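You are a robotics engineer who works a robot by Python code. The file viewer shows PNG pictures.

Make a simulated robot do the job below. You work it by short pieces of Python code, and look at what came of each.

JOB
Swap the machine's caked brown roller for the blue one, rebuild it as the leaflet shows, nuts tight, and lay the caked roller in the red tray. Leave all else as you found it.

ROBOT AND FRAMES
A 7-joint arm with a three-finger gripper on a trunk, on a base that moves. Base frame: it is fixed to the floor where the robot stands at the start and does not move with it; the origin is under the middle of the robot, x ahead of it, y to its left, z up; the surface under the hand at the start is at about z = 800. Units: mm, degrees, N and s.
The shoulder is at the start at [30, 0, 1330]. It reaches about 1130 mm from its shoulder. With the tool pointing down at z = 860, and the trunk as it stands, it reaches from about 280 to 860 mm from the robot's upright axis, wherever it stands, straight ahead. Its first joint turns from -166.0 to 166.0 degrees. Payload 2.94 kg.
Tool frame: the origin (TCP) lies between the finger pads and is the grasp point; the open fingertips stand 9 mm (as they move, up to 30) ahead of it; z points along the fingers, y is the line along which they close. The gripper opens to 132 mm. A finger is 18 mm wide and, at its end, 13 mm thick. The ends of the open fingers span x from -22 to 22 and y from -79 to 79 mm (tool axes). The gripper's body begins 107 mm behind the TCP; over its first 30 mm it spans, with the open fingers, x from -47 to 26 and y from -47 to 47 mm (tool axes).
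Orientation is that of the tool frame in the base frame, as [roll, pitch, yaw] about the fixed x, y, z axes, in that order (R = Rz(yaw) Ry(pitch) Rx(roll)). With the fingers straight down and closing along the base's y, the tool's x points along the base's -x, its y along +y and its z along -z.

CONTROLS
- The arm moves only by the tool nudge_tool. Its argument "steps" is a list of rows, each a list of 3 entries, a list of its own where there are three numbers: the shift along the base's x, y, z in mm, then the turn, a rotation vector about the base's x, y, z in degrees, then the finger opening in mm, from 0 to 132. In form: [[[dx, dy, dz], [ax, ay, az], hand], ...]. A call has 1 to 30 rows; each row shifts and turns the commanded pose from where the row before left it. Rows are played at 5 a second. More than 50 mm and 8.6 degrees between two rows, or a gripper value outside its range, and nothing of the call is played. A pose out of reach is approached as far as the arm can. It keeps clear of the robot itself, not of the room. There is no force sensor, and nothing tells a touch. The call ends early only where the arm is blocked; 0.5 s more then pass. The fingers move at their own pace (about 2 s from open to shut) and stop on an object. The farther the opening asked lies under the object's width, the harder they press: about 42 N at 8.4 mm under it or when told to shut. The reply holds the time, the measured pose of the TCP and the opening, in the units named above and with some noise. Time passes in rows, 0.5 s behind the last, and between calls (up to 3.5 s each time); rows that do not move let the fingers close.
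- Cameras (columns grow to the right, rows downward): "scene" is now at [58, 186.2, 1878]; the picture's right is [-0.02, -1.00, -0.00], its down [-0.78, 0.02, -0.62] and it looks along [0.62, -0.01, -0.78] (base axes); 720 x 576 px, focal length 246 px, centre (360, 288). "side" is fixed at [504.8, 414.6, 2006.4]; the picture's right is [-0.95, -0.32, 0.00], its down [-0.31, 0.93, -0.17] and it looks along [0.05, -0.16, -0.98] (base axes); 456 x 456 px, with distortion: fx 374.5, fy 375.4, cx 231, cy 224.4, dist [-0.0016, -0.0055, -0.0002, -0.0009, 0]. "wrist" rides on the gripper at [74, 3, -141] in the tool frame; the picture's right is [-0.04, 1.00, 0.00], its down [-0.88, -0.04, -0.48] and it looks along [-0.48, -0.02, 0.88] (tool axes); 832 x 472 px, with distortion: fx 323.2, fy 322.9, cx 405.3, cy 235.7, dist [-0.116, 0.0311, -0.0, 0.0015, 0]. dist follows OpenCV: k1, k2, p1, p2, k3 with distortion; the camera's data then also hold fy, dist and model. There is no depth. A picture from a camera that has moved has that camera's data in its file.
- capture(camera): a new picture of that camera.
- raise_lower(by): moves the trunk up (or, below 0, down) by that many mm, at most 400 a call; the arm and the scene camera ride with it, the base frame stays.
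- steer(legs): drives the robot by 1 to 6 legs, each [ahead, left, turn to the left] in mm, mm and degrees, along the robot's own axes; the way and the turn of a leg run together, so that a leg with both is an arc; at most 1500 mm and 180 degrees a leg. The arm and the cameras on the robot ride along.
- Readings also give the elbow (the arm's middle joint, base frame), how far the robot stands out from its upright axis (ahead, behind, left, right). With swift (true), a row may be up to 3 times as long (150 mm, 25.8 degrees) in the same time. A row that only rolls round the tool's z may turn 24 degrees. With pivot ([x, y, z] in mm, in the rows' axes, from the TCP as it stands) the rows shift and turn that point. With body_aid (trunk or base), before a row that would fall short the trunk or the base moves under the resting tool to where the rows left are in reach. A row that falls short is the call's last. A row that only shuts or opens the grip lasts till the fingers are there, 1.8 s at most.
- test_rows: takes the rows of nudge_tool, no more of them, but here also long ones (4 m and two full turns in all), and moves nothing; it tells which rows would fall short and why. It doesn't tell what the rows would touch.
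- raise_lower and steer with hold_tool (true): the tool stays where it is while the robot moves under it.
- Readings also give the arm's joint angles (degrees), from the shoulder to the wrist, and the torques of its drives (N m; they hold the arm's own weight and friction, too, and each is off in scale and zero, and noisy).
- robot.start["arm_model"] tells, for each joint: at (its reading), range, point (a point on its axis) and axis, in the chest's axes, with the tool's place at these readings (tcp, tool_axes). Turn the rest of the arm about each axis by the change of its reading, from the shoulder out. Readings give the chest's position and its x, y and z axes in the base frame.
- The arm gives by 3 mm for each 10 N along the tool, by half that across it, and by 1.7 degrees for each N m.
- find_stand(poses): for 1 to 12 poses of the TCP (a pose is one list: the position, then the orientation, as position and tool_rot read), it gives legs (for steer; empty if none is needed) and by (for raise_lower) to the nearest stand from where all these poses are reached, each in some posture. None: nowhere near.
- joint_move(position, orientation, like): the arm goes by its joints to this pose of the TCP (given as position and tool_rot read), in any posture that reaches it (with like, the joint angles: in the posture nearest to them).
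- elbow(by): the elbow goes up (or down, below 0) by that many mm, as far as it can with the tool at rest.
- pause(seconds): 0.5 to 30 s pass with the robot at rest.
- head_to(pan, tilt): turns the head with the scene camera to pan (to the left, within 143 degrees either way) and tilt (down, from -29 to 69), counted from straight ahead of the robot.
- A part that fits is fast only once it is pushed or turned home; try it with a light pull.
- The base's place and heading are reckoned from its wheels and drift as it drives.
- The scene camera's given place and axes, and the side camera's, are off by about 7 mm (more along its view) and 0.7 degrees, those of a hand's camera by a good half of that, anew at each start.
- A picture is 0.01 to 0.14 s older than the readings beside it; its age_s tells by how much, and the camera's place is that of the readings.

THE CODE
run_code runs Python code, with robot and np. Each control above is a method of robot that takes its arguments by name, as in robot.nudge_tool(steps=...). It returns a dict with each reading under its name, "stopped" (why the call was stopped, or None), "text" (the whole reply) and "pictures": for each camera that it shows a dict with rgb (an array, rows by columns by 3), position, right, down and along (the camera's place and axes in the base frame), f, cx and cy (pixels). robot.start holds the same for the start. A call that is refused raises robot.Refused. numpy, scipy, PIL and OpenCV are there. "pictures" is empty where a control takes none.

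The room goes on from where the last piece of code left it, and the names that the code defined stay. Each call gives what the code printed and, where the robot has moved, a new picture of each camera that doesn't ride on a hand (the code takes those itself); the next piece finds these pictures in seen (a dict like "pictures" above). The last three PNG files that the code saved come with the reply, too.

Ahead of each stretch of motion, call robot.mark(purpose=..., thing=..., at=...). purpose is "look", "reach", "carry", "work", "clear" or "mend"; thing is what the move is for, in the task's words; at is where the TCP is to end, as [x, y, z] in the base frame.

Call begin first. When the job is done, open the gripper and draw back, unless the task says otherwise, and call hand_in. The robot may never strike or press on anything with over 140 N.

Request:
begin()

```text
The code runs in /workdir/runs/start0.
time_s: 0.0
position: [464.5, -265.6, 1119.0]
tool_rot: [180.0, -0.2, 179.9]
gripper_width: 132.2
joint angles: [31.7, 9.9, 31.6, 100.4, 0.1, 37.9, -31.8]
joint torques: [0.15, -23.98, -17.53, -10.52, -0.02, 0.17, 0.05]
elbow: [214.3, -112.7, 1689.2]
trunk travel left (down, up): [-394.0, 146.0]
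robot x, y, heading: [-0.8, 2.1, 0.1]
stands out: [532.0, 270.0, 270.0, 355.0]
chest position: [6.0, -1.1, 1328.1]
chest axes: [[1.0, 0.0, -0.0038], [0.0, 1.0, 0.001], [0.0038, -0.001, 1.0]]
head pan, tilt: [-1.4, 51.2]
at 0 s; pictures: scene, side
```

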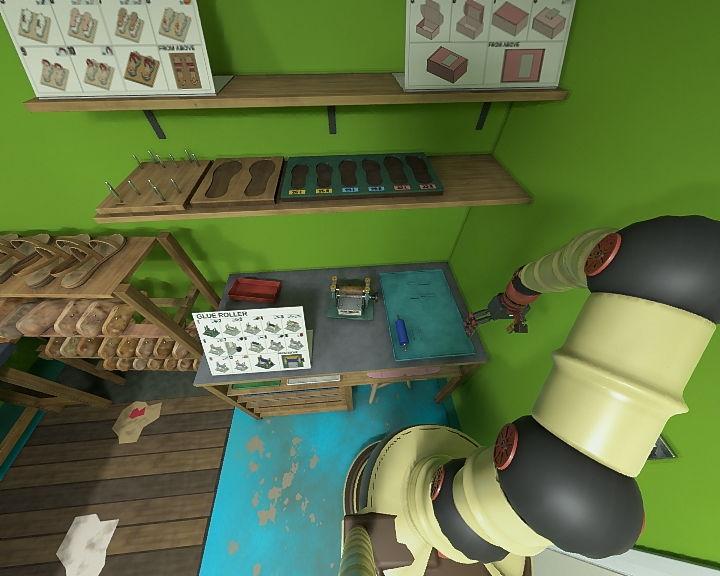

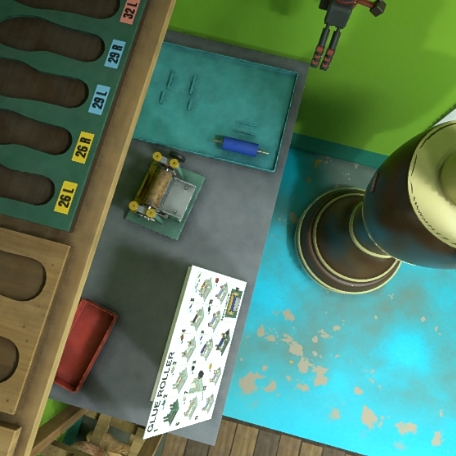

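```python
import cv2, json
from PIL import Image
print(robot.start.keys())
print(robot.start['arm_model'])
for k,p in robot.start['pictures'].items():
    print(k,{a:b for a,b in p.items() if a!='rgb'})
def crop(p,box,s,name):
    im=p['rgb'] if isinstance(p,dict) else p
    x0,y0,x1,y1=box
    c=cv2.resize(im[y0:y1,x0:x1],None,fx=s,fy=s,interpolation=cv2.INTER_CUBIC)
    Image.fromarray(c).save(name)
S0=robot.start['pictures']
crop(S0['scene'],(180,250,500,400),4,'a.png')
crop(S0['side'],(100,30,320,260),5,'b.png')
r=robot.capture(camera='wrist')
w=r['pictures']['wrist']; print({a:b for a,b in w.items() if a!='rgb'})
Image.fromarray(w['rgb']).save('c.png')
```

```text
dict_keys(['stopped', 'text', 'time_s', 'position', 'tool_rot', 'gripper_width', 'joint angles', 'joint torques', 'elbow', 'trunk travel left (down, up)', 'robot x, y, heading', 'stands out', 'chest position', 'chest axes', 'head pan, tilt', 'pictures', 'arm_model'])
{'at': [31.67, 9.93, 31.6, 100.39, 0.12, 37.95, -31.76], 'range': [[-164.0, 164.0], [-84.0, 118.0], [-26.0, 95.0], [2.0, 147.0], [-164.0, 164.0], [-115.0, 115.0], [-172.0, 172.0]], 'point': [[25.7, 1.2, -176.8], [25.0, 1.4, 1.2], [57.0, -18.6, 221.6], [209.1, -112.7, 362.1], [306.6, -172.7, 284.2], [454.8, -263.8, 63.9], [455.2, -263.9, -6.1]], 'axis': [[0.0038, -0.001, -1.0], [0.525, 0.8511, 0.0011], [0.525, 0.8511, 0.0011], [0.525, 0.8511, 0.0011], [0.5279, -0.3247, -0.7848], [0.5264, 0.8502, 0.0024], [0.0064, -0.0012, -1.0]], 'slides': [False, False, False, False, False, False, False], 'tcp': [456.5, -264.2, -204.1], 'tool_axes': [[-1.0, 0.0, -0.0064], [0.0, 1.0, -0.0012], [0.0064, -0.0012, -1.0]]}
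scene {'position': array([  58. ,  186.2, 1878. ]), 'right': array([-2.360e-02, -9.997e-01, -9.000e-04]), 'down': array([-0.7818,  0.019 , -0.6233]), 'along': array([ 0.6231, -0.014 , -0.782 ]), 'f': 246.0, 'cx': 360.0, 'cy': 288.0, 'age_s': 0.036}
wrist {'position': array([ 390.2, -262.8, 1260.4]), 'right': array([0.0417, 0.9992, 0.0024]), 'down': array([ 0.8792, -0.0378,  0.4749]), 'along': array([ 0.4746, -0.0177, -0.88  ]), 'f': 323.2, 'cx': 405.3, 'cy': 235.7, 'fy': 322.9, 'dist': array([-0.116 ,  0.0311, -0.    ,  0.0015,  0.    ]), 'model': 'radial', 'age_s': 0.043}
side {'position': array([ 504.8,  414.6, 2006.4]), 'right': array([-0.949 , -0.3151,  0.    ]), 'down': array([-0.3104,  0.9347, -0.1732]), 'along': array([ 0.0546, -0.1644, -0.9849]), 'f': 374.5, 'cx': 231.0, 'cy': 224.4, 'fy': 375.4, 'dist': array([-0.0016, -0.0055, -0.0002, -0.0009,  0.    ]), 'model': 'radial', 'age_s': 0.075}
{'position': array([ 390.2, -262.8, 1260.4]), 'right': array([0.0417, 0.9992, 0.0024]), 'down': array([ 0.8792, -0.0378,  0.4749]), 'along': array([ 0.4746, -0.0177, -0.88  ]), 'f': 323.2, 'cx': 405.3, 'cy': 235.7, 'fy': 322.9, 'dist': array([-0.116 ,  0.0311, -0.    ,  0.0015,  0.    ]), 'model': 'radial', 'age_s': 0.043}
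at 0 s; pictures: a.png, b.png, c.png
```

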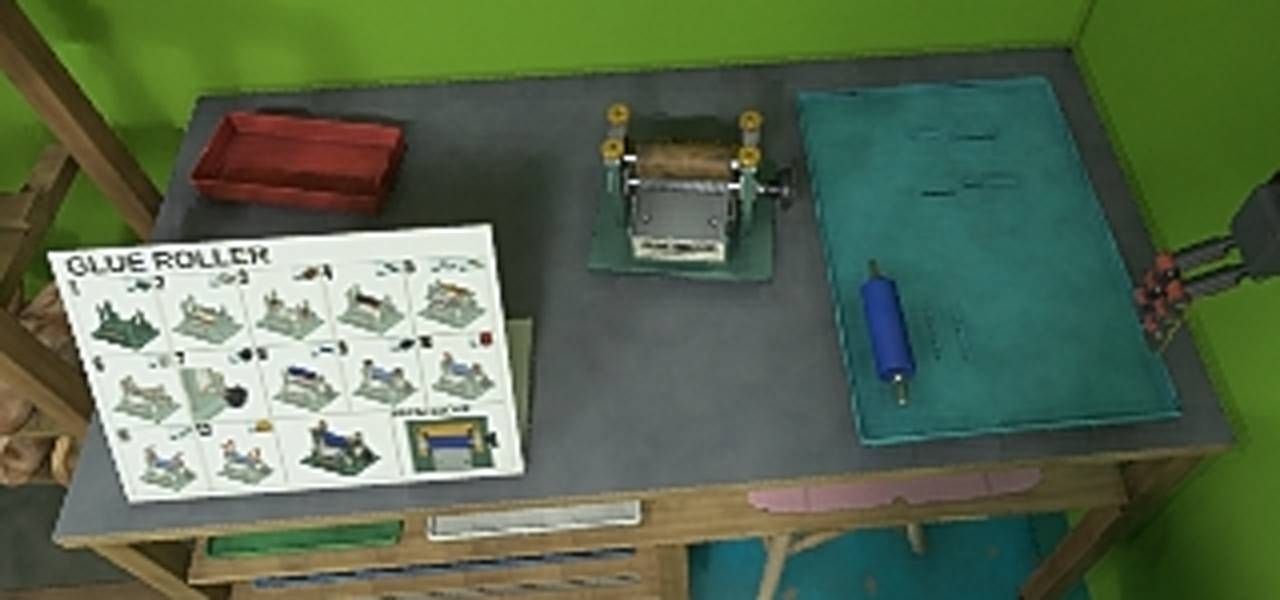

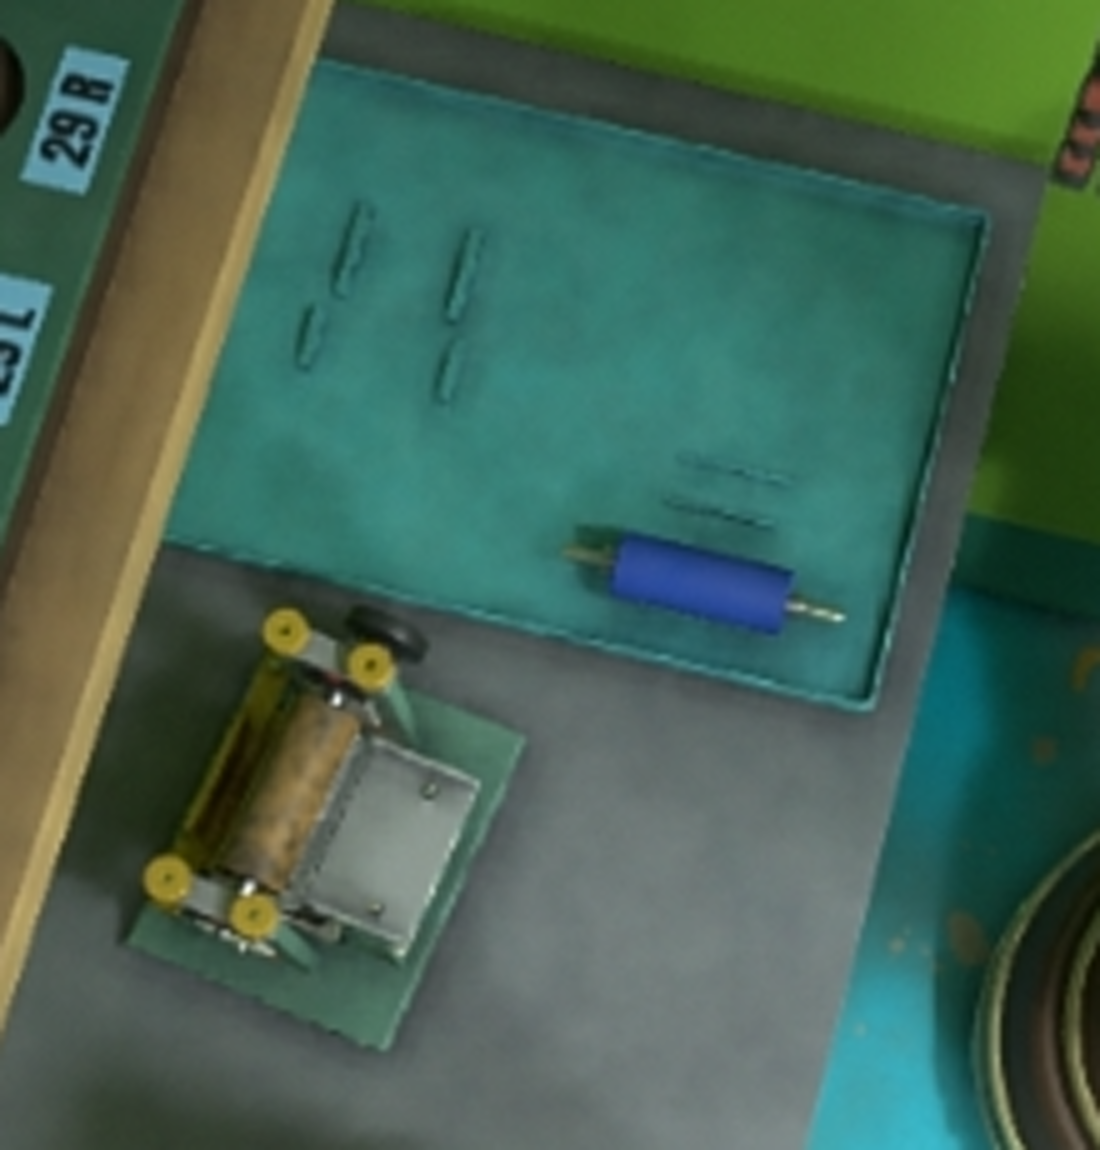

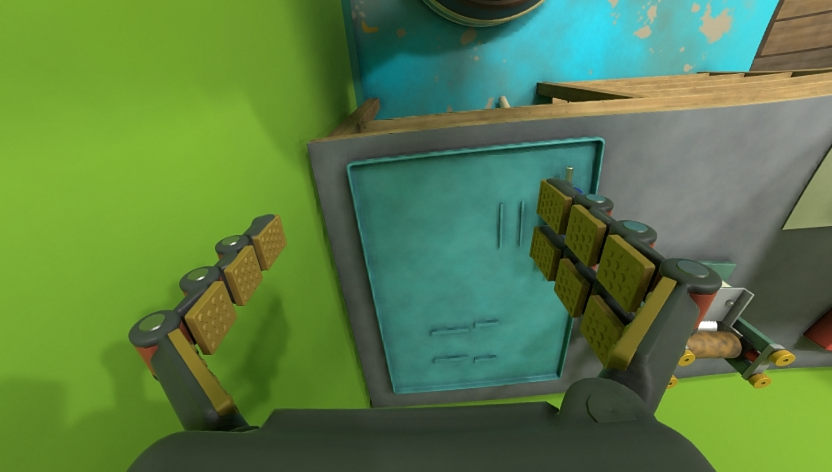

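```python
def stack(cam,n=12):
    ims=[];p=None
    for i in range(n):
        p=robot.capture(camera=cam)['pictures'][cam]; ims.append(p['rgb'].astype(np.float32))
    p=dict(p); p['rgb']=np.clip(np.mean(ims,0),0,255).astype(np.uint8); p['ims']=ims
    return p
sc=stack('scene'); sd=stack('side')
print(np.std(sc['ims'],0).mean(), np.std(sd['ims'],0).mean())
crop(sc,(188,300,318,380),10,'a.png')
src=np.float32([[143,437],[190,265],[247,281],[213,422]])
crop(sd,(135,255,255,445),7,'b.png')
im=Image.open('b.png').rotate(-105,expand=True,resample=Image.BICUBIC); im.save('b.png')
```

```text
0.7157519 0.7177546
at 0 s; pictures: a.png, b.png
```

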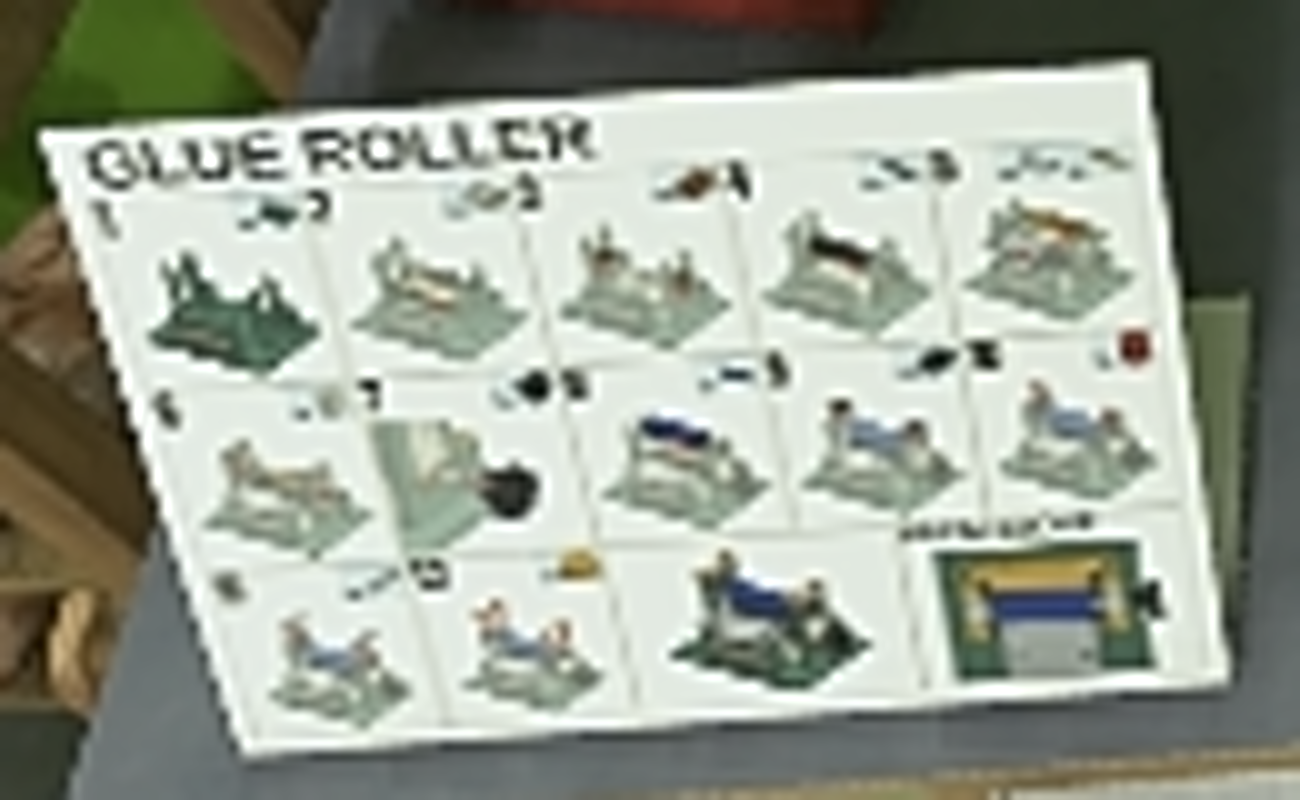

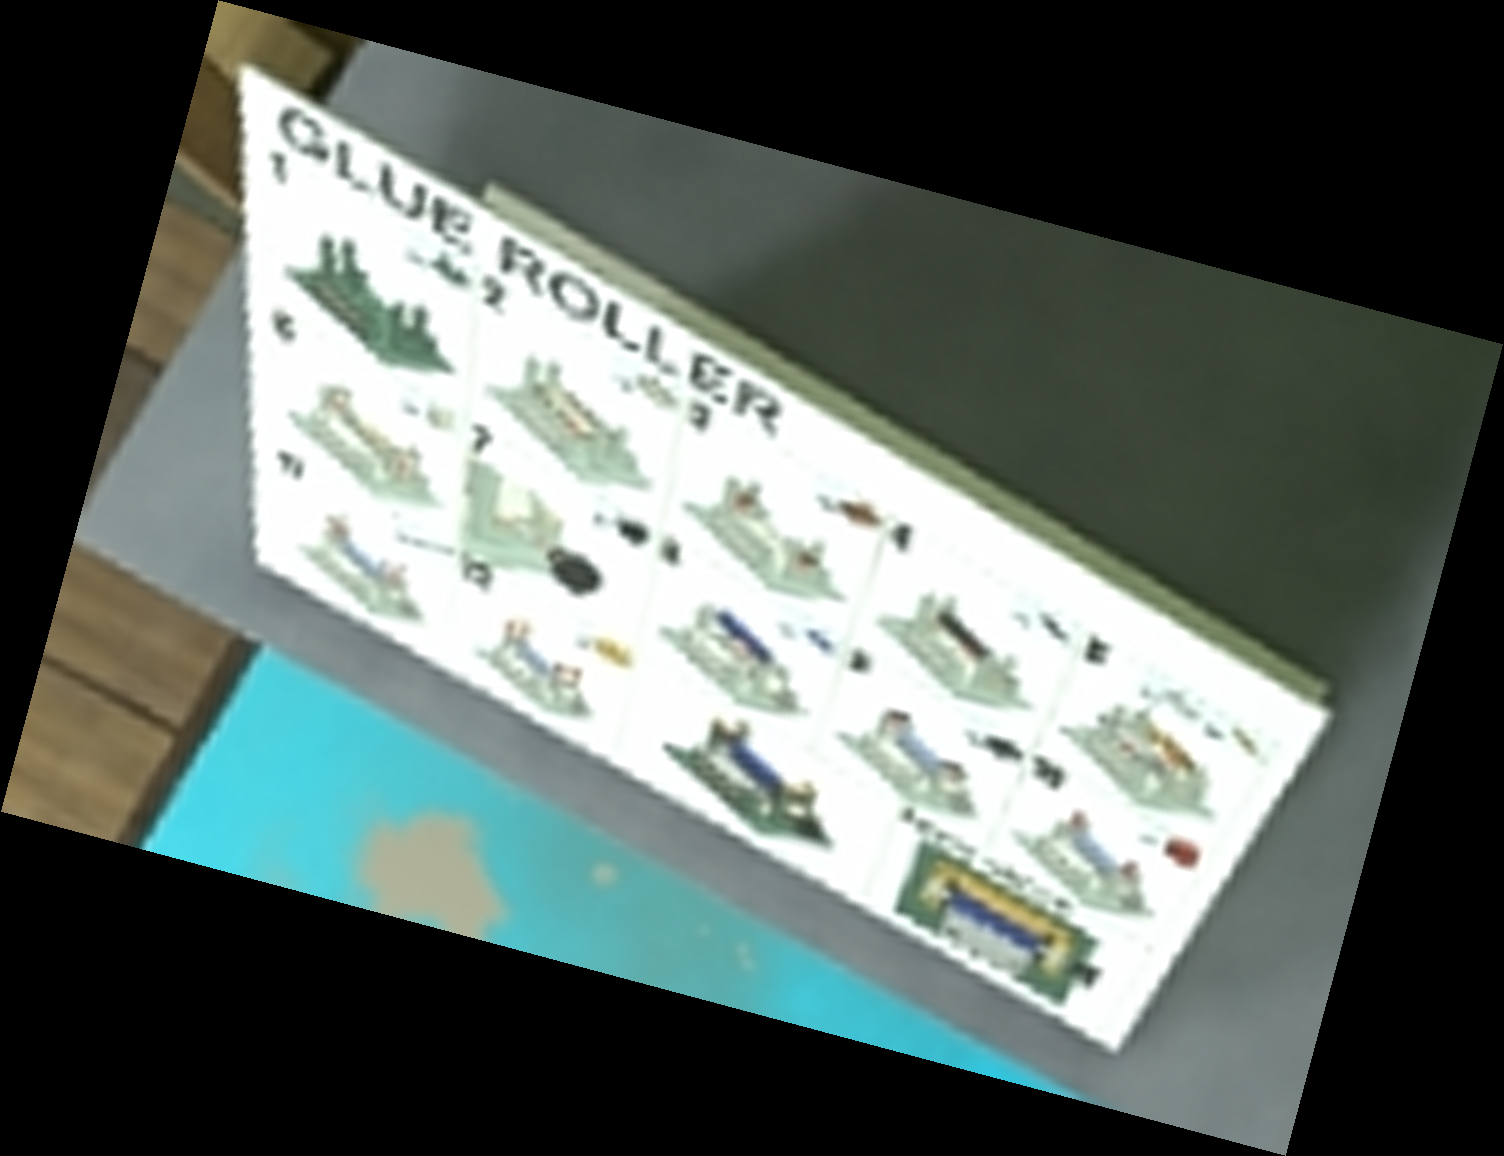

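```python
from scipy.spatial.transform import Rotation as Rot
np.set_printoptions(precision=2,suppress=True,linewidth=150)
def Kd(p):
    K=np.array([[p['f'],0,p['cx']],[0,p.get('fy',p['f']),p['cy']],[0,0,1.]])
    return K,np.array(p.get('dist',np.zeros(5)),float)
def Rc(p):
    M=np.array([p['right'],p['down'],p['along']],float).T
    u,_,vt=np.linalg.svd(M); return u@vt
def ray(p,uv):
    K,d=Kd(p)
    n=cv2.undistortPointsIter(np.array([[uv]],float),K,d,None,None,(3,50,1e-9))[0,0]
    v=Rc(p)@np.array([n[0],n[1],1.]); return np.array(p['position'],float),v/np.linalg.norm(v)
def onz(p,uv,z):
    o,v=ray(p,uv); return o+v*(z-o[2])/v[2]
def proj(p,X):
    X=np.atleast_2d(np.array(X,float)); K,d=Kd(p)
    c=(X-np.array(p['position']))@Rc(p)
    return cv2.projectPoints(c,np.zeros(3),np.zeros(3),K,d)[0][:,0]
def tri(*obs):
    A=np.zeros((3,3));b=np.zeros(3);rs=[]
    for p,uv in obs:
        o,v=ray(p,uv);M=np.eye(3)-np.outer(v,v);A+=M;b+=M@o;rs.append((o,M))
    X=np.linalg.solve(A,b); return X,np.array([np.linalg.norm(M@(X-o)) for o,M in rs])
def c2(uv,box,s): return (box[0]+(uv[0]+.5)/s-.5, box[1]+(uv[1]+.5)/s-.5)
bs=(180,250);bd=(100,30)
pts={'nutFL':((612,149),(253,914)),'nutBL':((617,114),(168,879)),'nutFR':((749,156),(370,664)),'nutBR':((751,120),(285,631)),
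'baseFL':((588,268),(388,1048)),'baseFR':((773,279),(526,738)),'blueNear':((903,404),(845,617)),'blueFar':((873,262),(565,552)),
'trayFL':((862,443),(874,711)),'trayFR':((1181,414),(988,215))}
for k,(a,b) in pts.items():
    print(k,*tri((sc,c2(a,bs,4)),(sd,c2(b,bd,5))))
for k,(a,b) in {'leafTL':((192,313),(143,437)),'leafTR':((302.5,306),(190,265)),'leafBR':((311,368),(247,281)),'leafBL':((212.5,375.5),(213,422)),'redFR':((275,302),(117,314)),'redFL':((227.5,294.5),(76,391)),'shelfR':((533,200),(175,0))}.items():
    print(k,*tri((sc,a),(sd,b)))
crop(sc,(315,265,395,325),14,'a.png')
crop(sd,(115,140,215,245),10,'b.png')
```

```text
nutFL [780.64 290.46 989.19] [7.74 7.74]
nutBL [831.54 286.89 992.2 ] [7.42 7.42]
nutFR [770.04 132.28 984.42] [6.98 6.98]
nutBR [822.71 128.65 986.25] [5.96 5.96]
baseFL [708.87 327.17 847.71] [9.75 9.75]
baseFR [697.73 102.74 828.39] [6.27 6.27]
blueNear [524.05 -34.26 842.97] [8.08 8.08]
blueFar [713.11 -22.23 838.78] [6.35 6.35]
trayFL [487.02  14.16 825.25] [7.89 7.89]
trayFR [ 518.25 -357.97  811.34] [7.98 7.98]
leafTL [ 583.92  797.71 1091.39] [12.87 12.87]
leafTR [ 617.28  394.53 1073.88] [7.57 7.57]
leafBR [461.42 380.88 828.68] [10.61 10.61]
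leafBL [432.38 792.48 840.12] [6.58 6.58]
redFR [804.83 598.16 844.6 ] [9.79 9.79]
redFL [824.95 825.96 889.19] [11.46 11.46]
shelfR [ 735.53 -206.2  1417.18] [145.18 145.18]
at 0 s; pictures: a.png, b.png
```

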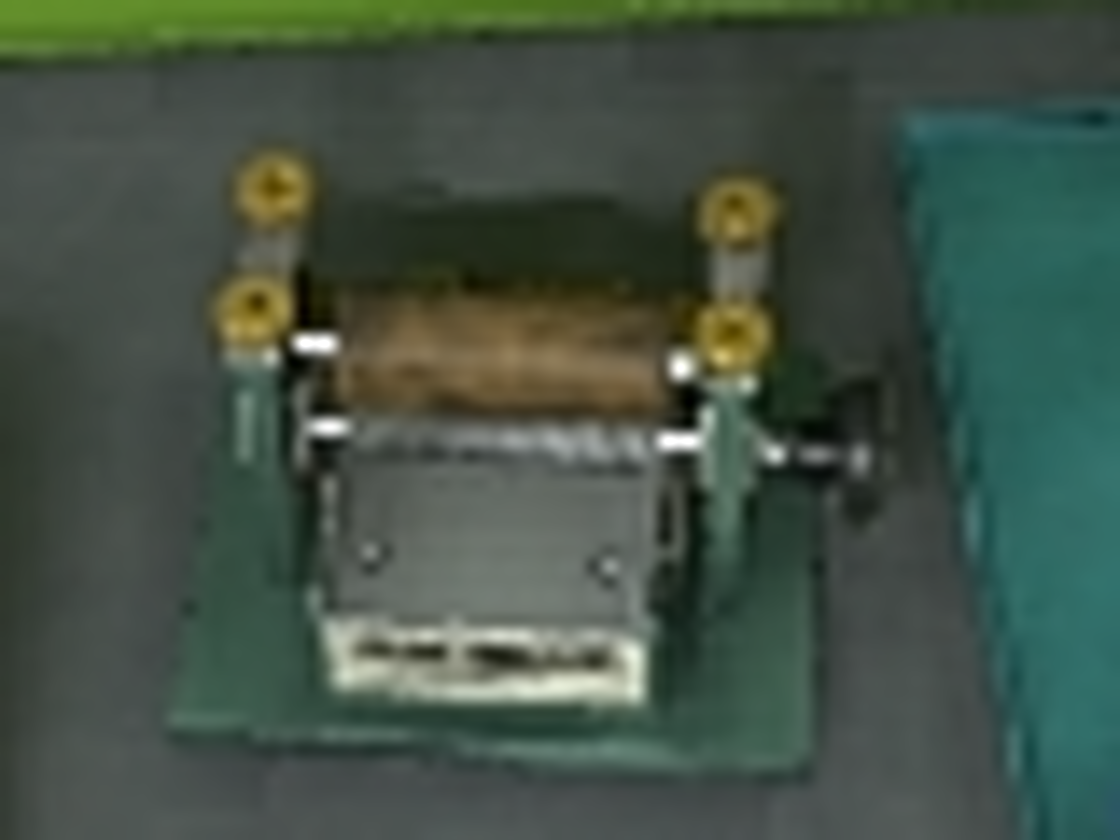

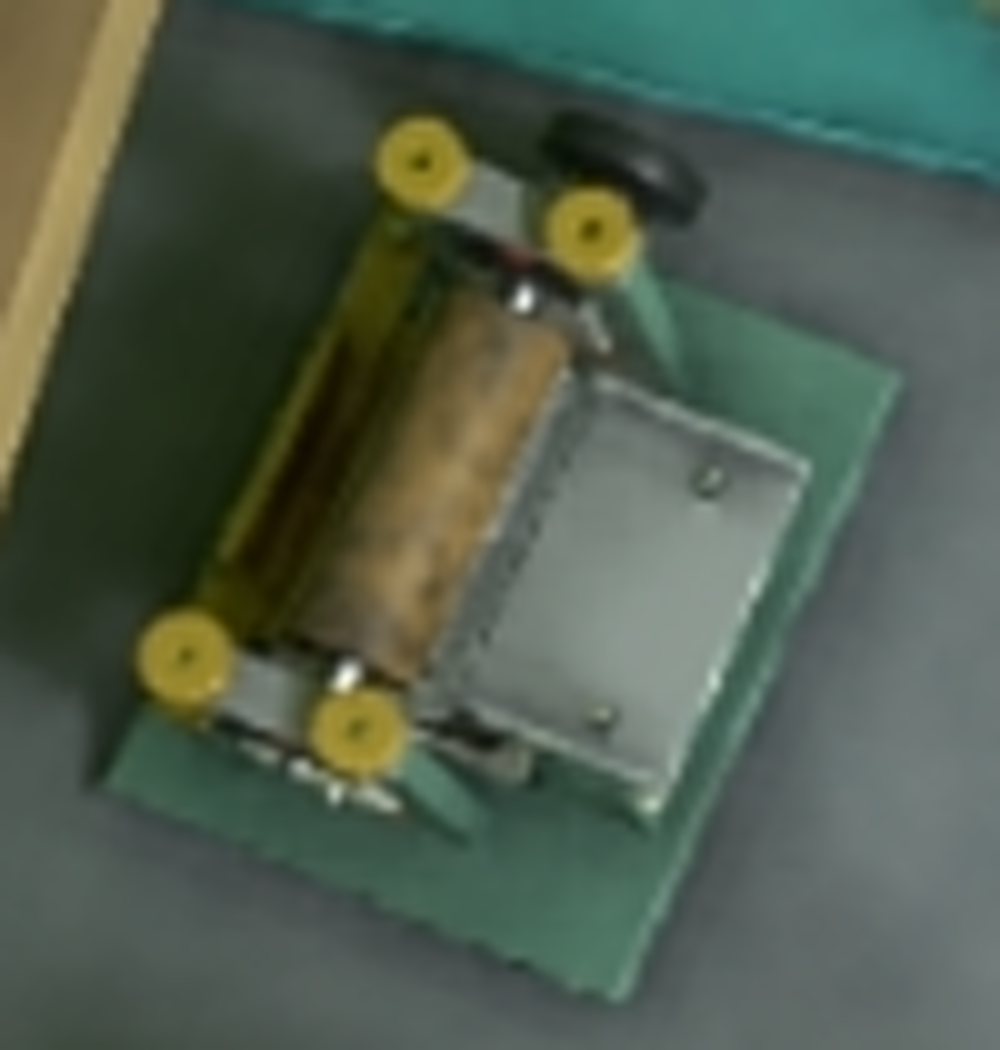

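```python
for k,(a,b) in {'26L':((297,192),(65,197)),'26R':((323.5,191),(84,147)),'29L':((349.5,190),(99,99)),'29R':((375.5,189),(114.5,54)),'32L':((401.5,188),(131,10))}.items():
    print(k,*tri((sc,a),(sd,b)))
for uv in [(175,0),(100,225),(40,405)]:
    print(onz(sd,uv,1400))
for uv in [(95,217),(300,210),(533,200),(491,154)]:
    print(onz(sc,uv,1400))
for uv in [(25,107),(300,100),(568,93)]:
    print('upper',onz(sc,uv,1700))
for uv in [(230,274),(447,262),(488,360),(194,385)]:
    print('table',onz(sc,uv,810))
for uv in [(238,278),(281,281),(275,296),(228,295)]:
    print('red',onz(sc,uv,850))
print(robot.find_stand(poses=[[830,290,980,180,0,180],[830,130,980,180,0,0],[830,130,980,180,0,90],[850,700,880,180,0,180],[620,-30,830,180,0,90]]))
print(robot.find_stand(poses=[[830,290,980,180,0,180],[830,130,980,180,0,0],[830,130,980,180,0,90],[620,-30,830,180,0,90],[800,-200,820,180,0,180]]))
crop(sc,(330,400,530,576),4,'a.png')
```

```text
26L [ 781.83  365.17 1462.18] [2.87 2.87]
26R [ 784.95  282.88 1462.37] [2.15 2.15]
29L [ 794.27  201.04 1459.38] [2.11 2.11]
29R [ 801.72  118.14 1456.76] [1.07 1.07]
32L [ 805.71   33.85 1456.44] [0.59 0.59]
[ 767.64  -50.89 1400.  ]
[ 742.3   382.16 1400.  ]
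[ 725.78  668.22 1400.  ]
[ 753.08 1027.02 1400.  ]
[ 775.41  369.33 1400.  ]
[ 814.86 -432.02 1400.  ]
[1176.33 -414.54 1400.  ]
upper [ 737.77  922.85 1700.  ]
upper [ 772.6   311.66 1700.  ]
upper [ 811.95 -352.88 1700.  ]
table [1031.54  920.89  810.  ]
table [1097.6  -364.72  810.  ]
table [ 480.85 -398.91  810.  ]
table [401.92 880.86 810.  ]
red [964.16 840.09 850.  ]
red [936.58 598.63 850.  ]
red [834.6  611.84 850.  ]
red [847.11 858.84 850.  ]
{'stopped': None, 'text': 'legs: [[150.0, 375.0, 0.0]]\nby: -100.0', 'legs': [[150.0, 375.0, 0.0]], 'by': -100.0, 'pictures': {}}
{'stopped': None, 'text': 'legs: [[225.0, 0.0, 0.0]]\nby: 0.0', 'legs': [[225.0, 0.0, 0.0]], 'by': 0.0, 'pictures': {}}
at 0 s; pictures: scene, side, a.png
```

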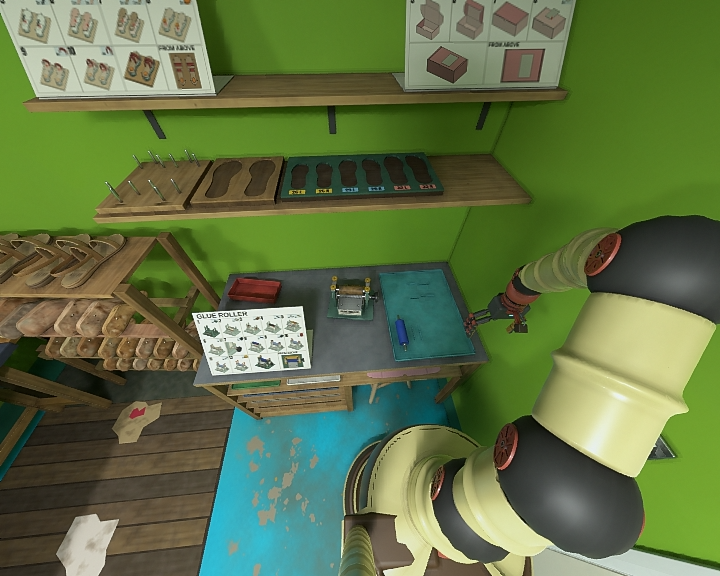

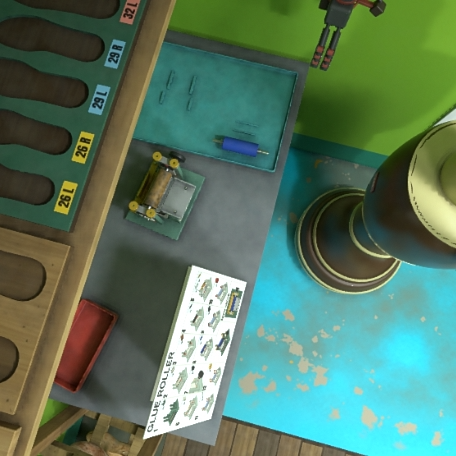

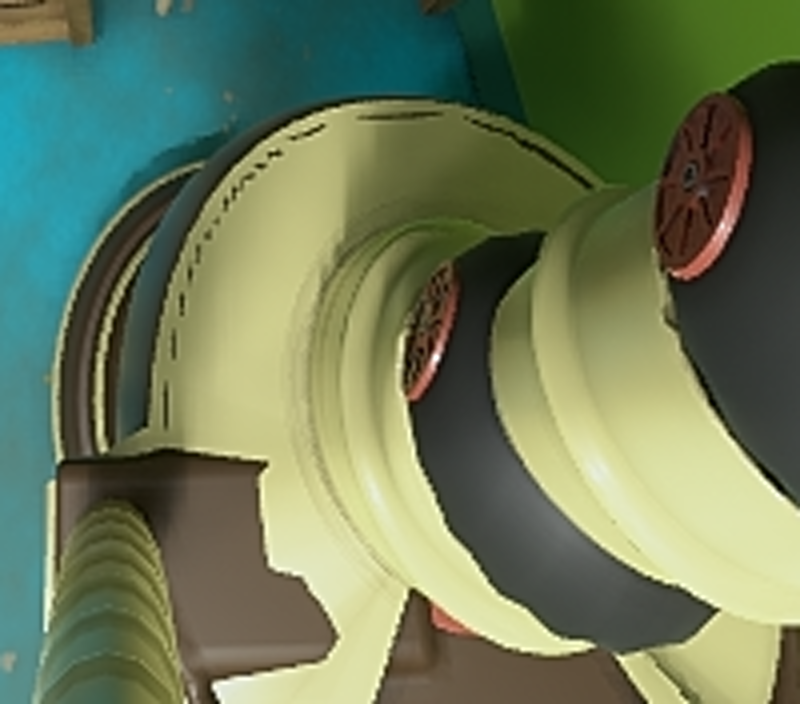

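```python
AM=robot.start['arm_model']
def fk(q,r):
    R=np.eye(3);t=np.zeros(3);P=[]
    for a,p,ax,qi in zip(AM['at'],AM['point'],AM['axis'],q):
        p=np.array(p);ax=np.array(ax)/np.linalg.norm(ax)
        P.append(R@p+t)
        Ri=Rot.from_rotvec(ax*np.radians(qi-a)).as_matrix()
        t=R@(p-Ri@p)+t;R=R@Ri
    P.append(R@np.array(AM['tcp'])+t)
    C=np.array(r['chest axes']).T
    return np.array(P)@C.T+np.array(r['chest position'])
def E(rpy): return Rot.from_euler('xyz',rpy,degrees=True)
def Rz(a): return Rot.from_euler('z',a,degrees=True)
def Ry(a): return Rot.from_euler('y',a,degrees=True)
def Rx(a): return Rot.from_euler('x',a,degrees=True)
DOWN=E([180,0,180])
def state(n=4):
    rs=[robot.capture(camera='side') for i in range(n)]
    p=np.mean([r['position'] for r in rs],0)
    R=Rot.concatenate([E(r['tool_rot']) for r in rs]).mean()
    return p,R,np.mean([r['gripper_width'] for r in rs]),rs[-1]
def show(r):
    print('t',r['time_s'],'pos',r['position'],'rot',r['tool_rot'],'w',r['gripper_width'],'stop',r['stopped'])
    print('  q',r['joint angles'],'tau',r['joint torques'],'elbow',r['elbow'],'base',r['robot x, y, heading'],'chest',r['chest position'])
rs=[robot.capture(camera='side') for i in range(6)]
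for r in rs: print(r['position'],r['tool_rot'],r['gripper_width'],r['joint torques'])
print(fk(r['joint angles'],r))
print(r['text'])
```

```text
Traceback (most recent call last):
  File "code5", line 27, in <module>
    for r in rs: print(r['position'],r['tool_rot'],r['gripper_width'],r['joint torques'])
                       ~^^^^^^^^^^^^
KeyError: 'position'
at 0 s; pictures: none, as the robot has not moved
```

```python
print(rs[0].keys()); print(rs[0]['text'])
for i in range(4):
    w=robot.capture(camera='wrist')['pictures']['wrist']; print(w['position'],np.round(w['right'],4).tolist(),np.round(w['along'],4).tolist())
print(fk(robot.start['joint angles'],robot.start))
t=robot.test_rows(steps=[[[300,500,-100],[0,0,0],60]])
print(t)
```

```text
dict_keys(['stopped', 'text', 'taken', 'pictures'])
taken
[ 390.2 -262.8 1260.4] [0.0417, 0.9992, 0.0024] [0.4746, -0.0177, -0.88]
[ 390.2 -262.8 1260.4] [0.0417, 0.9992, 0.0024] [0.4746, -0.0177, -0.88]
[ 390.2 -262.8 1260.4] [0.0417, 0.9992, 0.0024] [0.4746, -0.0177, -0.88]
[ 390.2 -262.8 1260.4] [0.0417, 0.9992, 0.0024] [0.4746, -0.0177, -0.88]
[[  31.03    0.28 1151.2 ]
 [  31.      0.3  1329.21]
 [  63.73  -19.88 1549.48]
 [ 216.26 -114.16 1689.41]
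 [ 313.45 -174.15 1611.12]
 [ 460.83 -265.14 1390.22]
 [ 461.03 -265.23 1320.22]
 [ 461.76 -265.5  1122.22]]
{'stopped': None, 'text': 'every row is in reach', 'every row is in reach': '', 'pictures': {}}
at 0 s; pictures: scene, side
```

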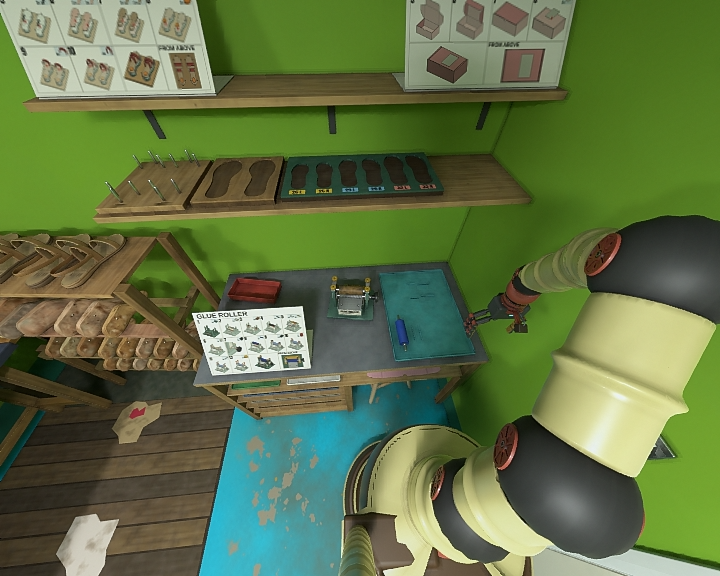

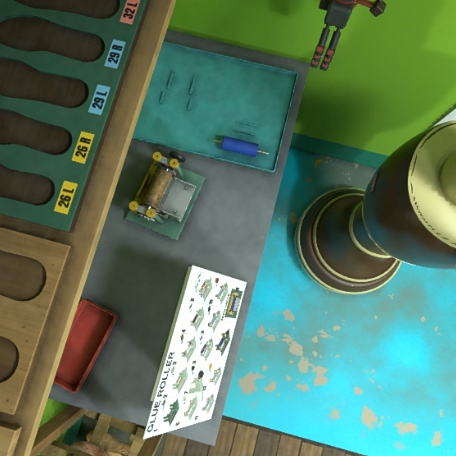

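```python
from scipy.spatial.transform import Slerp
class ST: pass
G=ST(); G.log=[]
def sync(r):
    G.p=np.array(r['position'],float); G.R=E(r['tool_rot']); G.r=r
def plan(wps,p0=None,R0=None,w0=None,v=45,av=8.0):
    # wps: (pos,R,width[,v]) ; None keeps
    p=G.p.copy() if p0 is None else p0; R=G.R if R0 is None else R0; w=G.w if w0 is None else w0
    rows=[]
    for wp in wps:
        p1=p if wp[0] is None else np.array(wp[0],float); R1=R if wp[1] is None else wp[1]; w1=w if wp[2] is None else wp[2]
        vv=wp[3] if len(wp)>3 else v
        rv=(R1*R.inv()).as_rotvec(degrees=True); d=p1-p
        n=max(1,int(np.ceil(max(np.linalg.norm(d)/vv,np.linalg.norm(rv)/av)-1e-6)))
        for i in range(n): rows.append([(d/n).tolist(),(rv/n).tolist(),float(w1)])
        p,R,w=p1,R1,w1
    return rows
def play(rows,quiet=False,**kw):
    for i in range(0,len(rows),30):
        ch=rows[i:i+30]
        r=robot.nudge_tool(steps=ch,**kw)
        for d,a,w in ch:
            G.p=G.p+np.array(d); G.R=Rot.from_rotvec(a,degrees=True)*G.R; G.w=w
        G.r=r; G.log.append(r)
        if r['stopped']:
            print('STOPPED',r['text']); sync(r); raise RuntimeError('stopped')
    if not quiet:
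        show(r); print('  err',np.array(r['position'])-G.p,(E(r['tool_rot'])*G.R.inv()).as_rotvec(degrees=True))
    return r
def go(*wps,quiet=False,**kw): return play(plan(wps,**kw),quiet=quiet)
def wr(n=4,name=None):
    p=stack('wrist',n); del p['ims']
    if name: Image.fromarray(p['rgb']).save(name)
    return p
G.w=132
robot.mark(purpose='reach',thing='machine',at=[575,-45,1119])
r=robot.steer(legs=[[110,220,0]]); show(r); sync(r)
RL=Rz(4)*Ry(-25)*DOWN
print(RL.apply([0,0,1]))
rows=plan([([470,250,1090],Rz(2)*Ry(-12)*DOWN,132),([445,575,1000],RL,132)])
print(len(rows),robot.test_rows(steps=rows)['text'])
```

```text
t 2.2 pos [575.7, -44.0, 1119.4] rot [180.0, -0.3, 179.9] w 132.2 stop None
  q [31.6, 10.0, 31.5, 100.3, 0.1, 38.1, -31.7] tau [0.54, -24.71, -17.31, -9.56, 0.1, 0.07, 0.06] elbow [325.9, 104.7, 1690.4] base [108.2, 220.4, -0.3] chest [115.6, 221.7, 1329.3]
[ 0.42  0.03 -0.91]
15 every row is in reach
at 2 s; pictures: scene, side
```

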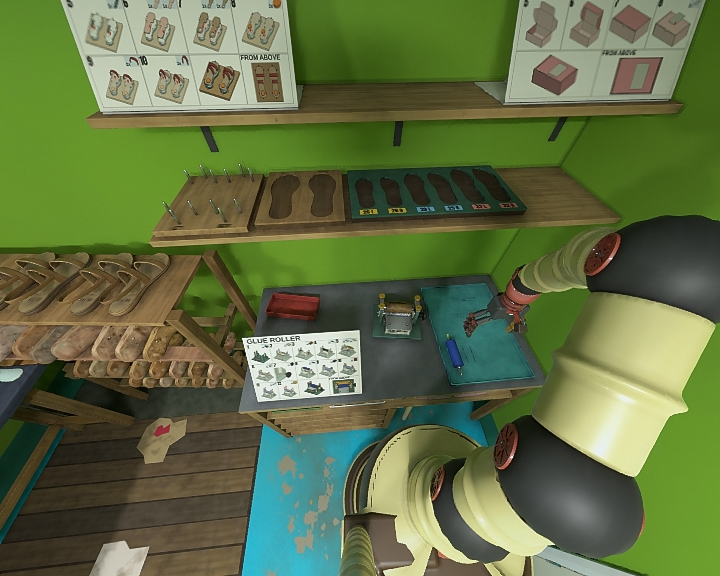

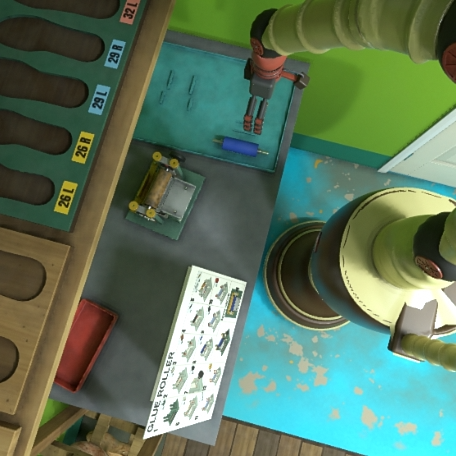

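```python
W1=wr(name='a.png')
sc1=stack('scene',6)
Rt=E(G.r['tool_rot']); CAMR=Rt.inv().as_matrix()@Rc(W1); CAMP=Rt.inv().apply(np.array(W1['position'])-np.array(G.r['position']))
print(CAMP,CAMR)
def vcam(p,R):
    M=R.as_matrix()@CAMR
    q={k:W1[k] for k in ('f','fy','cx','cy','dist')}; q.update(position=np.array(p)+R.apply(CAMP),right=M[:,0],down=M[:,1],along=M[:,2]); return q
L=np.array([[584,798,1085],[617,394,1075],[461,381,825],[432,792,830]])
def lp(u,v): return (L[0]*(1-u)+L[1]*u)*(1-v)+(L[3]*(1-u)+L[2]*u)*v
n=np.cross(L[1]-L[0],L[3]-L[0]);n/=np.linalg.norm(n);print(n)
for P,pit in (([445,575,1000],25),([460,575,1020],22),([470,575,1010],15)):
    R=Rz(4)*Ry(-pit)*DOWN
    print(P,pit,'gap',(np.array(P)-L[0])@n,'cam gap',(vcam(P,R)['position']-L[0])@n)
    print(proj(vcam(P,R),[lp(u,v) for v in (.42,.7,1) for u in (0,.5,1)]).round().tolist())
```

```text
[  73.65    3.07 -141.32] [[-0.04 -0.88 -0.48]
 [ 1.   -0.04 -0.02]
 [ 0.   -0.48  0.88]]
Traceback (most recent call last):
  File "code8", line 11, in <module>
    n=np.cross(L[1]-L[0],L[3]-L[0]);n/=np.linalg.norm(n);print(n)
                                    ^^^^^^^^^^^^^^^^^^^^
numpy._core._exceptions._UFuncOutputCastingError: Cannot cast ufunc 'divide' output from dtype('float64') to dtype('int64') with casting rule 'same_kind'
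at 2 s; pictures: a.png
```

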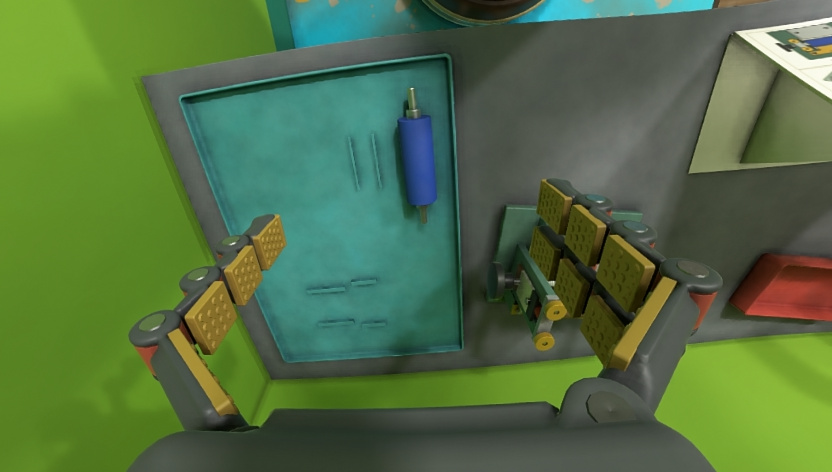

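```python
L=L.astype(float)
n=np.cross(L[1]-L[0],L[3]-L[0]);n/=np.linalg.norm(n);print(n)
for P,pit in (([445,575,1000],25),([460,575,1020],22),([470,575,1010],15),([460,570,990],25),([470,570,985],18)):
    R=Rz(4)*Ry(-pit)*DOWN
    print(P,pit,'gap',(np.array(P)-L[0])@n,'cam gap',(vcam(P,R)['position']-L[0])@n)
    print(proj(vcam(P,R),[lp(u,v) for v in (.42,.7,1) for u in (0,.5,1)]).round().tolist())
print(onz(W1,(735,32),815),onz(W1,(142,77),810),onz(W1,(412,88),830),onz(W1,(423,221),830))
```

```text
[ 0.86  0.08 -0.51]
[445, 575, 1000] 25 gap -93.77888927057971 cam gap -251.9394924719865
[[677.0, 267.0], [423.0, 275.0], [180.0, 278.0], [667.0, 166.0], [420.0, 170.0], [181.0, 182.0], [652.0, 68.0], [416.0, 69.0], [187.0, 87.0]]
[460, 575, 1020] 22 gap -91.18507676101595 cam gap -248.15780064371705
[[678.0, 242.0], [424.0, 249.0], [179.0, 254.0], [663.0, 144.0], [420.0, 147.0], [185.0, 160.0], [645.0, 52.0], [416.0, 53.0], [194.0, 71.0]]
[470, 575, 1010] 15 gap -77.51614665185521 cam gap -230.05104530712998
[[697.0, 255.0], [426.0, 264.0], [167.0, 269.0], [671.0, 156.0], [421.0, 160.0], [181.0, 173.0], [644.0, 69.0], [417.0, 71.0], [197.0, 88.0]]
[460, 570, 990] 25 gap -76.2466088235464 cam gap -234.40721202495322
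[[703.0, 268.0], [433.0, 277.0], [171.0, 280.0], [691.0, 161.0], [428.0, 164.0], [173.0, 177.0], [675.0, 56.0], [423.0, 57.0], [179.0, 76.0]]
[470, 570, 985] 18 gap -65.13619052212528 cam gap -219.8562314367582
[[723.0, 277.0], [435.0, 288.0], [158.0, 290.0], [698.0, 167.0], [430.0, 172.0], [170.0, 185.0], [671.0, 69.0], [425.0, 70.0], [184.0, 88.0]]
[467.01 378.18 815.  ] [ 484.78 -397.7   810.  ] [526.35 -33.94 830.  ] [710.15 -24.18 830.  ]
at 2 s; pictures: none, as the robot has not moved
```

```python
PL=[485,565,1035]
print(proj(vcam(PL,RL),[lp(u,v) for v in (.42,.7,1) for u in (0,.5,1)]).round().tolist(),(np.array(PL)-L[0])@n)
robot.mark(purpose='look',thing='leaflet',at=PL)
go(([505,270,1085],Rz(2)*Ry(-13)*DOWN,132),(PL,RL,132))
W2=wr(8)
im=cv2.undistort(W2['rgb'],*Kd(W2))
Image.fromarray(cv2.resize(W2['rgb'][::-1,::-1],None,fx=2,fy=2,interpolation=cv2.INTER_CUBIC)).save('a.png')
```

```text
[[701.0, 201.0], [439.0, 207.0], [182.0, 216.0], [687.0, 100.0], [434.0, 102.0], [186.0, 118.0], [671.0, 3.0], [429.0, 4.0], [193.0, 24.0]] -78.30605176796739
t 5.7 pos [485.6, 566.3, 1034.1] rot [-179.2, 24.9, -175.8] w 132.2 stop None
  q [-55.7, -20.2, 85.3, 81.7, -50.3, 26.0, 96.0] tau [0.24, -16.47, -20.25, -10.08, -0.39, 0.16, 0.08] elbow [222.0, 339.3, 1603.9] base [108.1, 220.3, -0.3] chest [114.0, 228.3, 1335.4]
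  err [ 0.6  1.3 -0.9] [-0.73  0.05 -0.14]
at 6 s; pictures: scene, side, a.png
```

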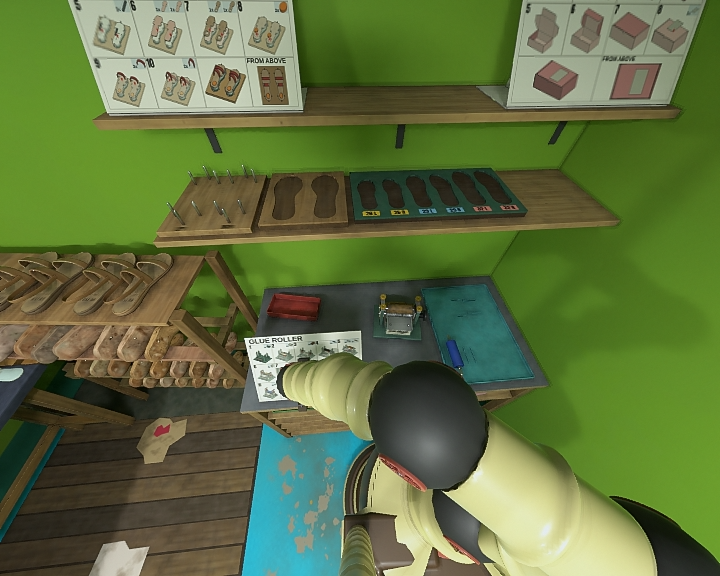

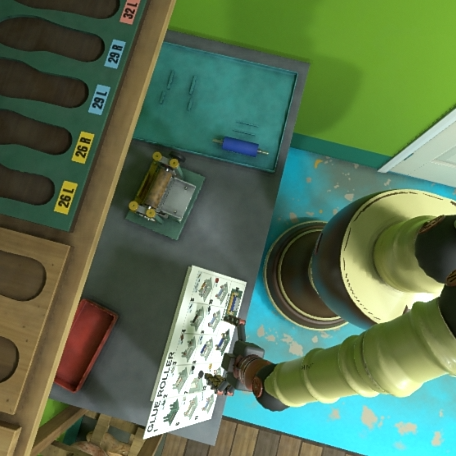

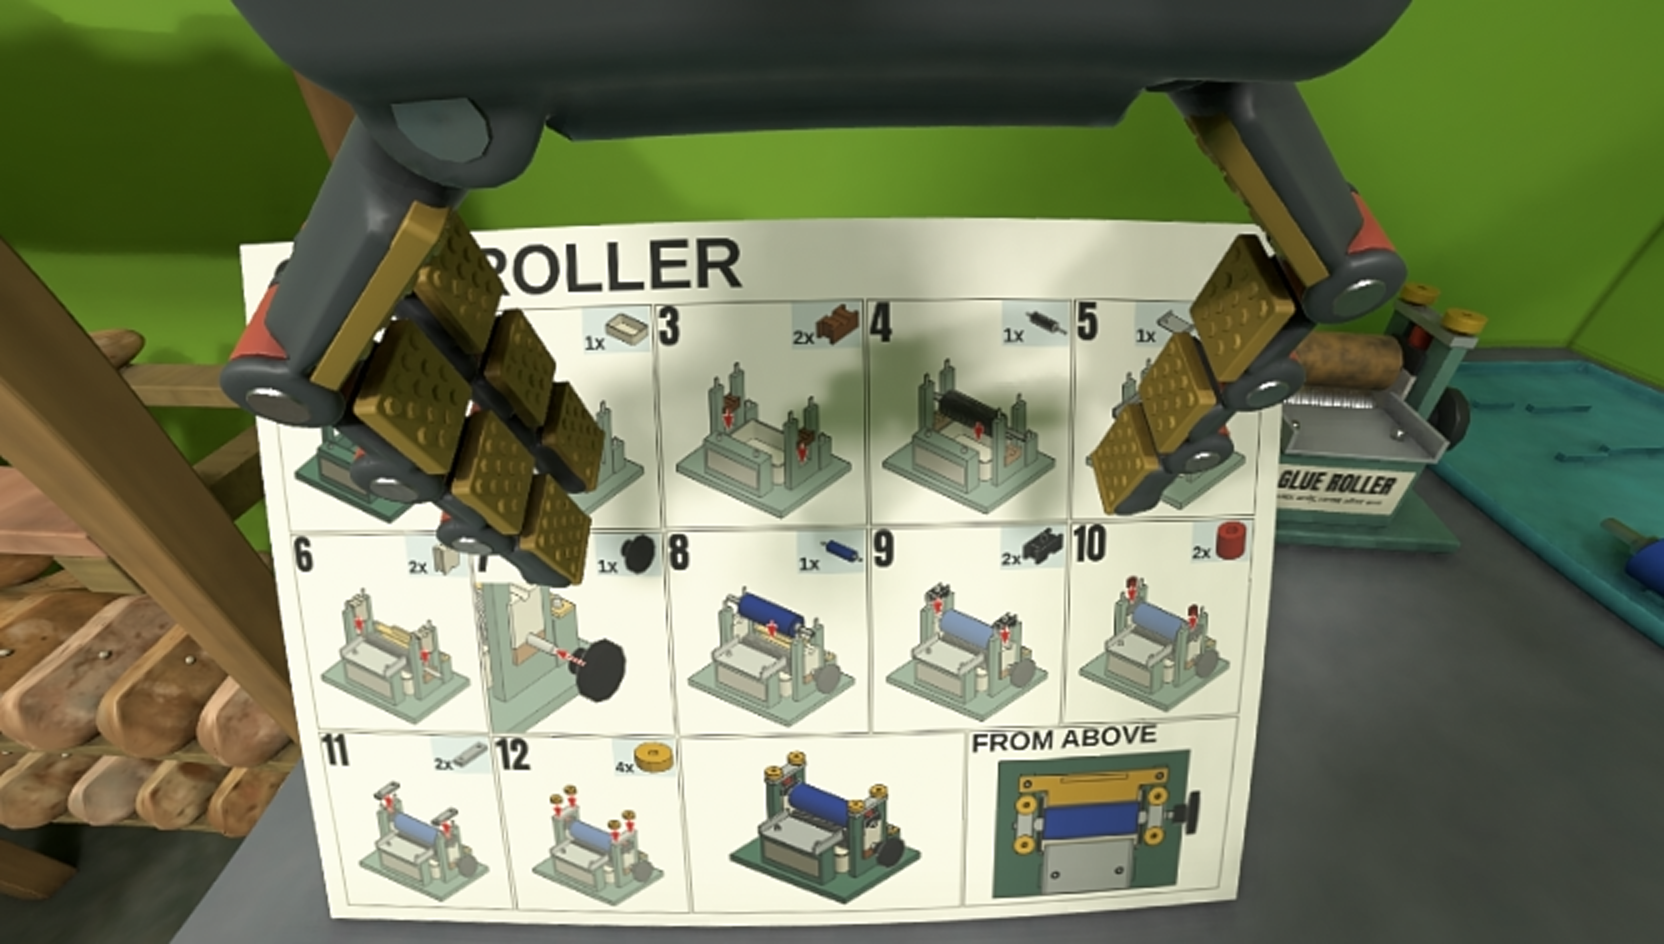

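```python
W2f=W2['rgb'][::-1,::-1].copy()
def crop(p,box,s,name=None,sharp=0.0):
    im=p['rgb'] if isinstance(p,dict) else p
    x0,y0,x1,y1=box
    c=cv2.resize(im[y0:y1,x0:x1],None,fx=s,fy=s,interpolation=cv2.INTER_LANCZOS4)
    if name: Image.fromarray(c).save(name)
    return c
crop(W2f,(330,258,635,368),6,'a.png')
crop(W2f,(155,360,355,460),8,'b.png')
crop(W2f,(350,360,620,460),7,'c.png');
```

```text
at 6 s; pictures: a.png, b.png, c.png
```

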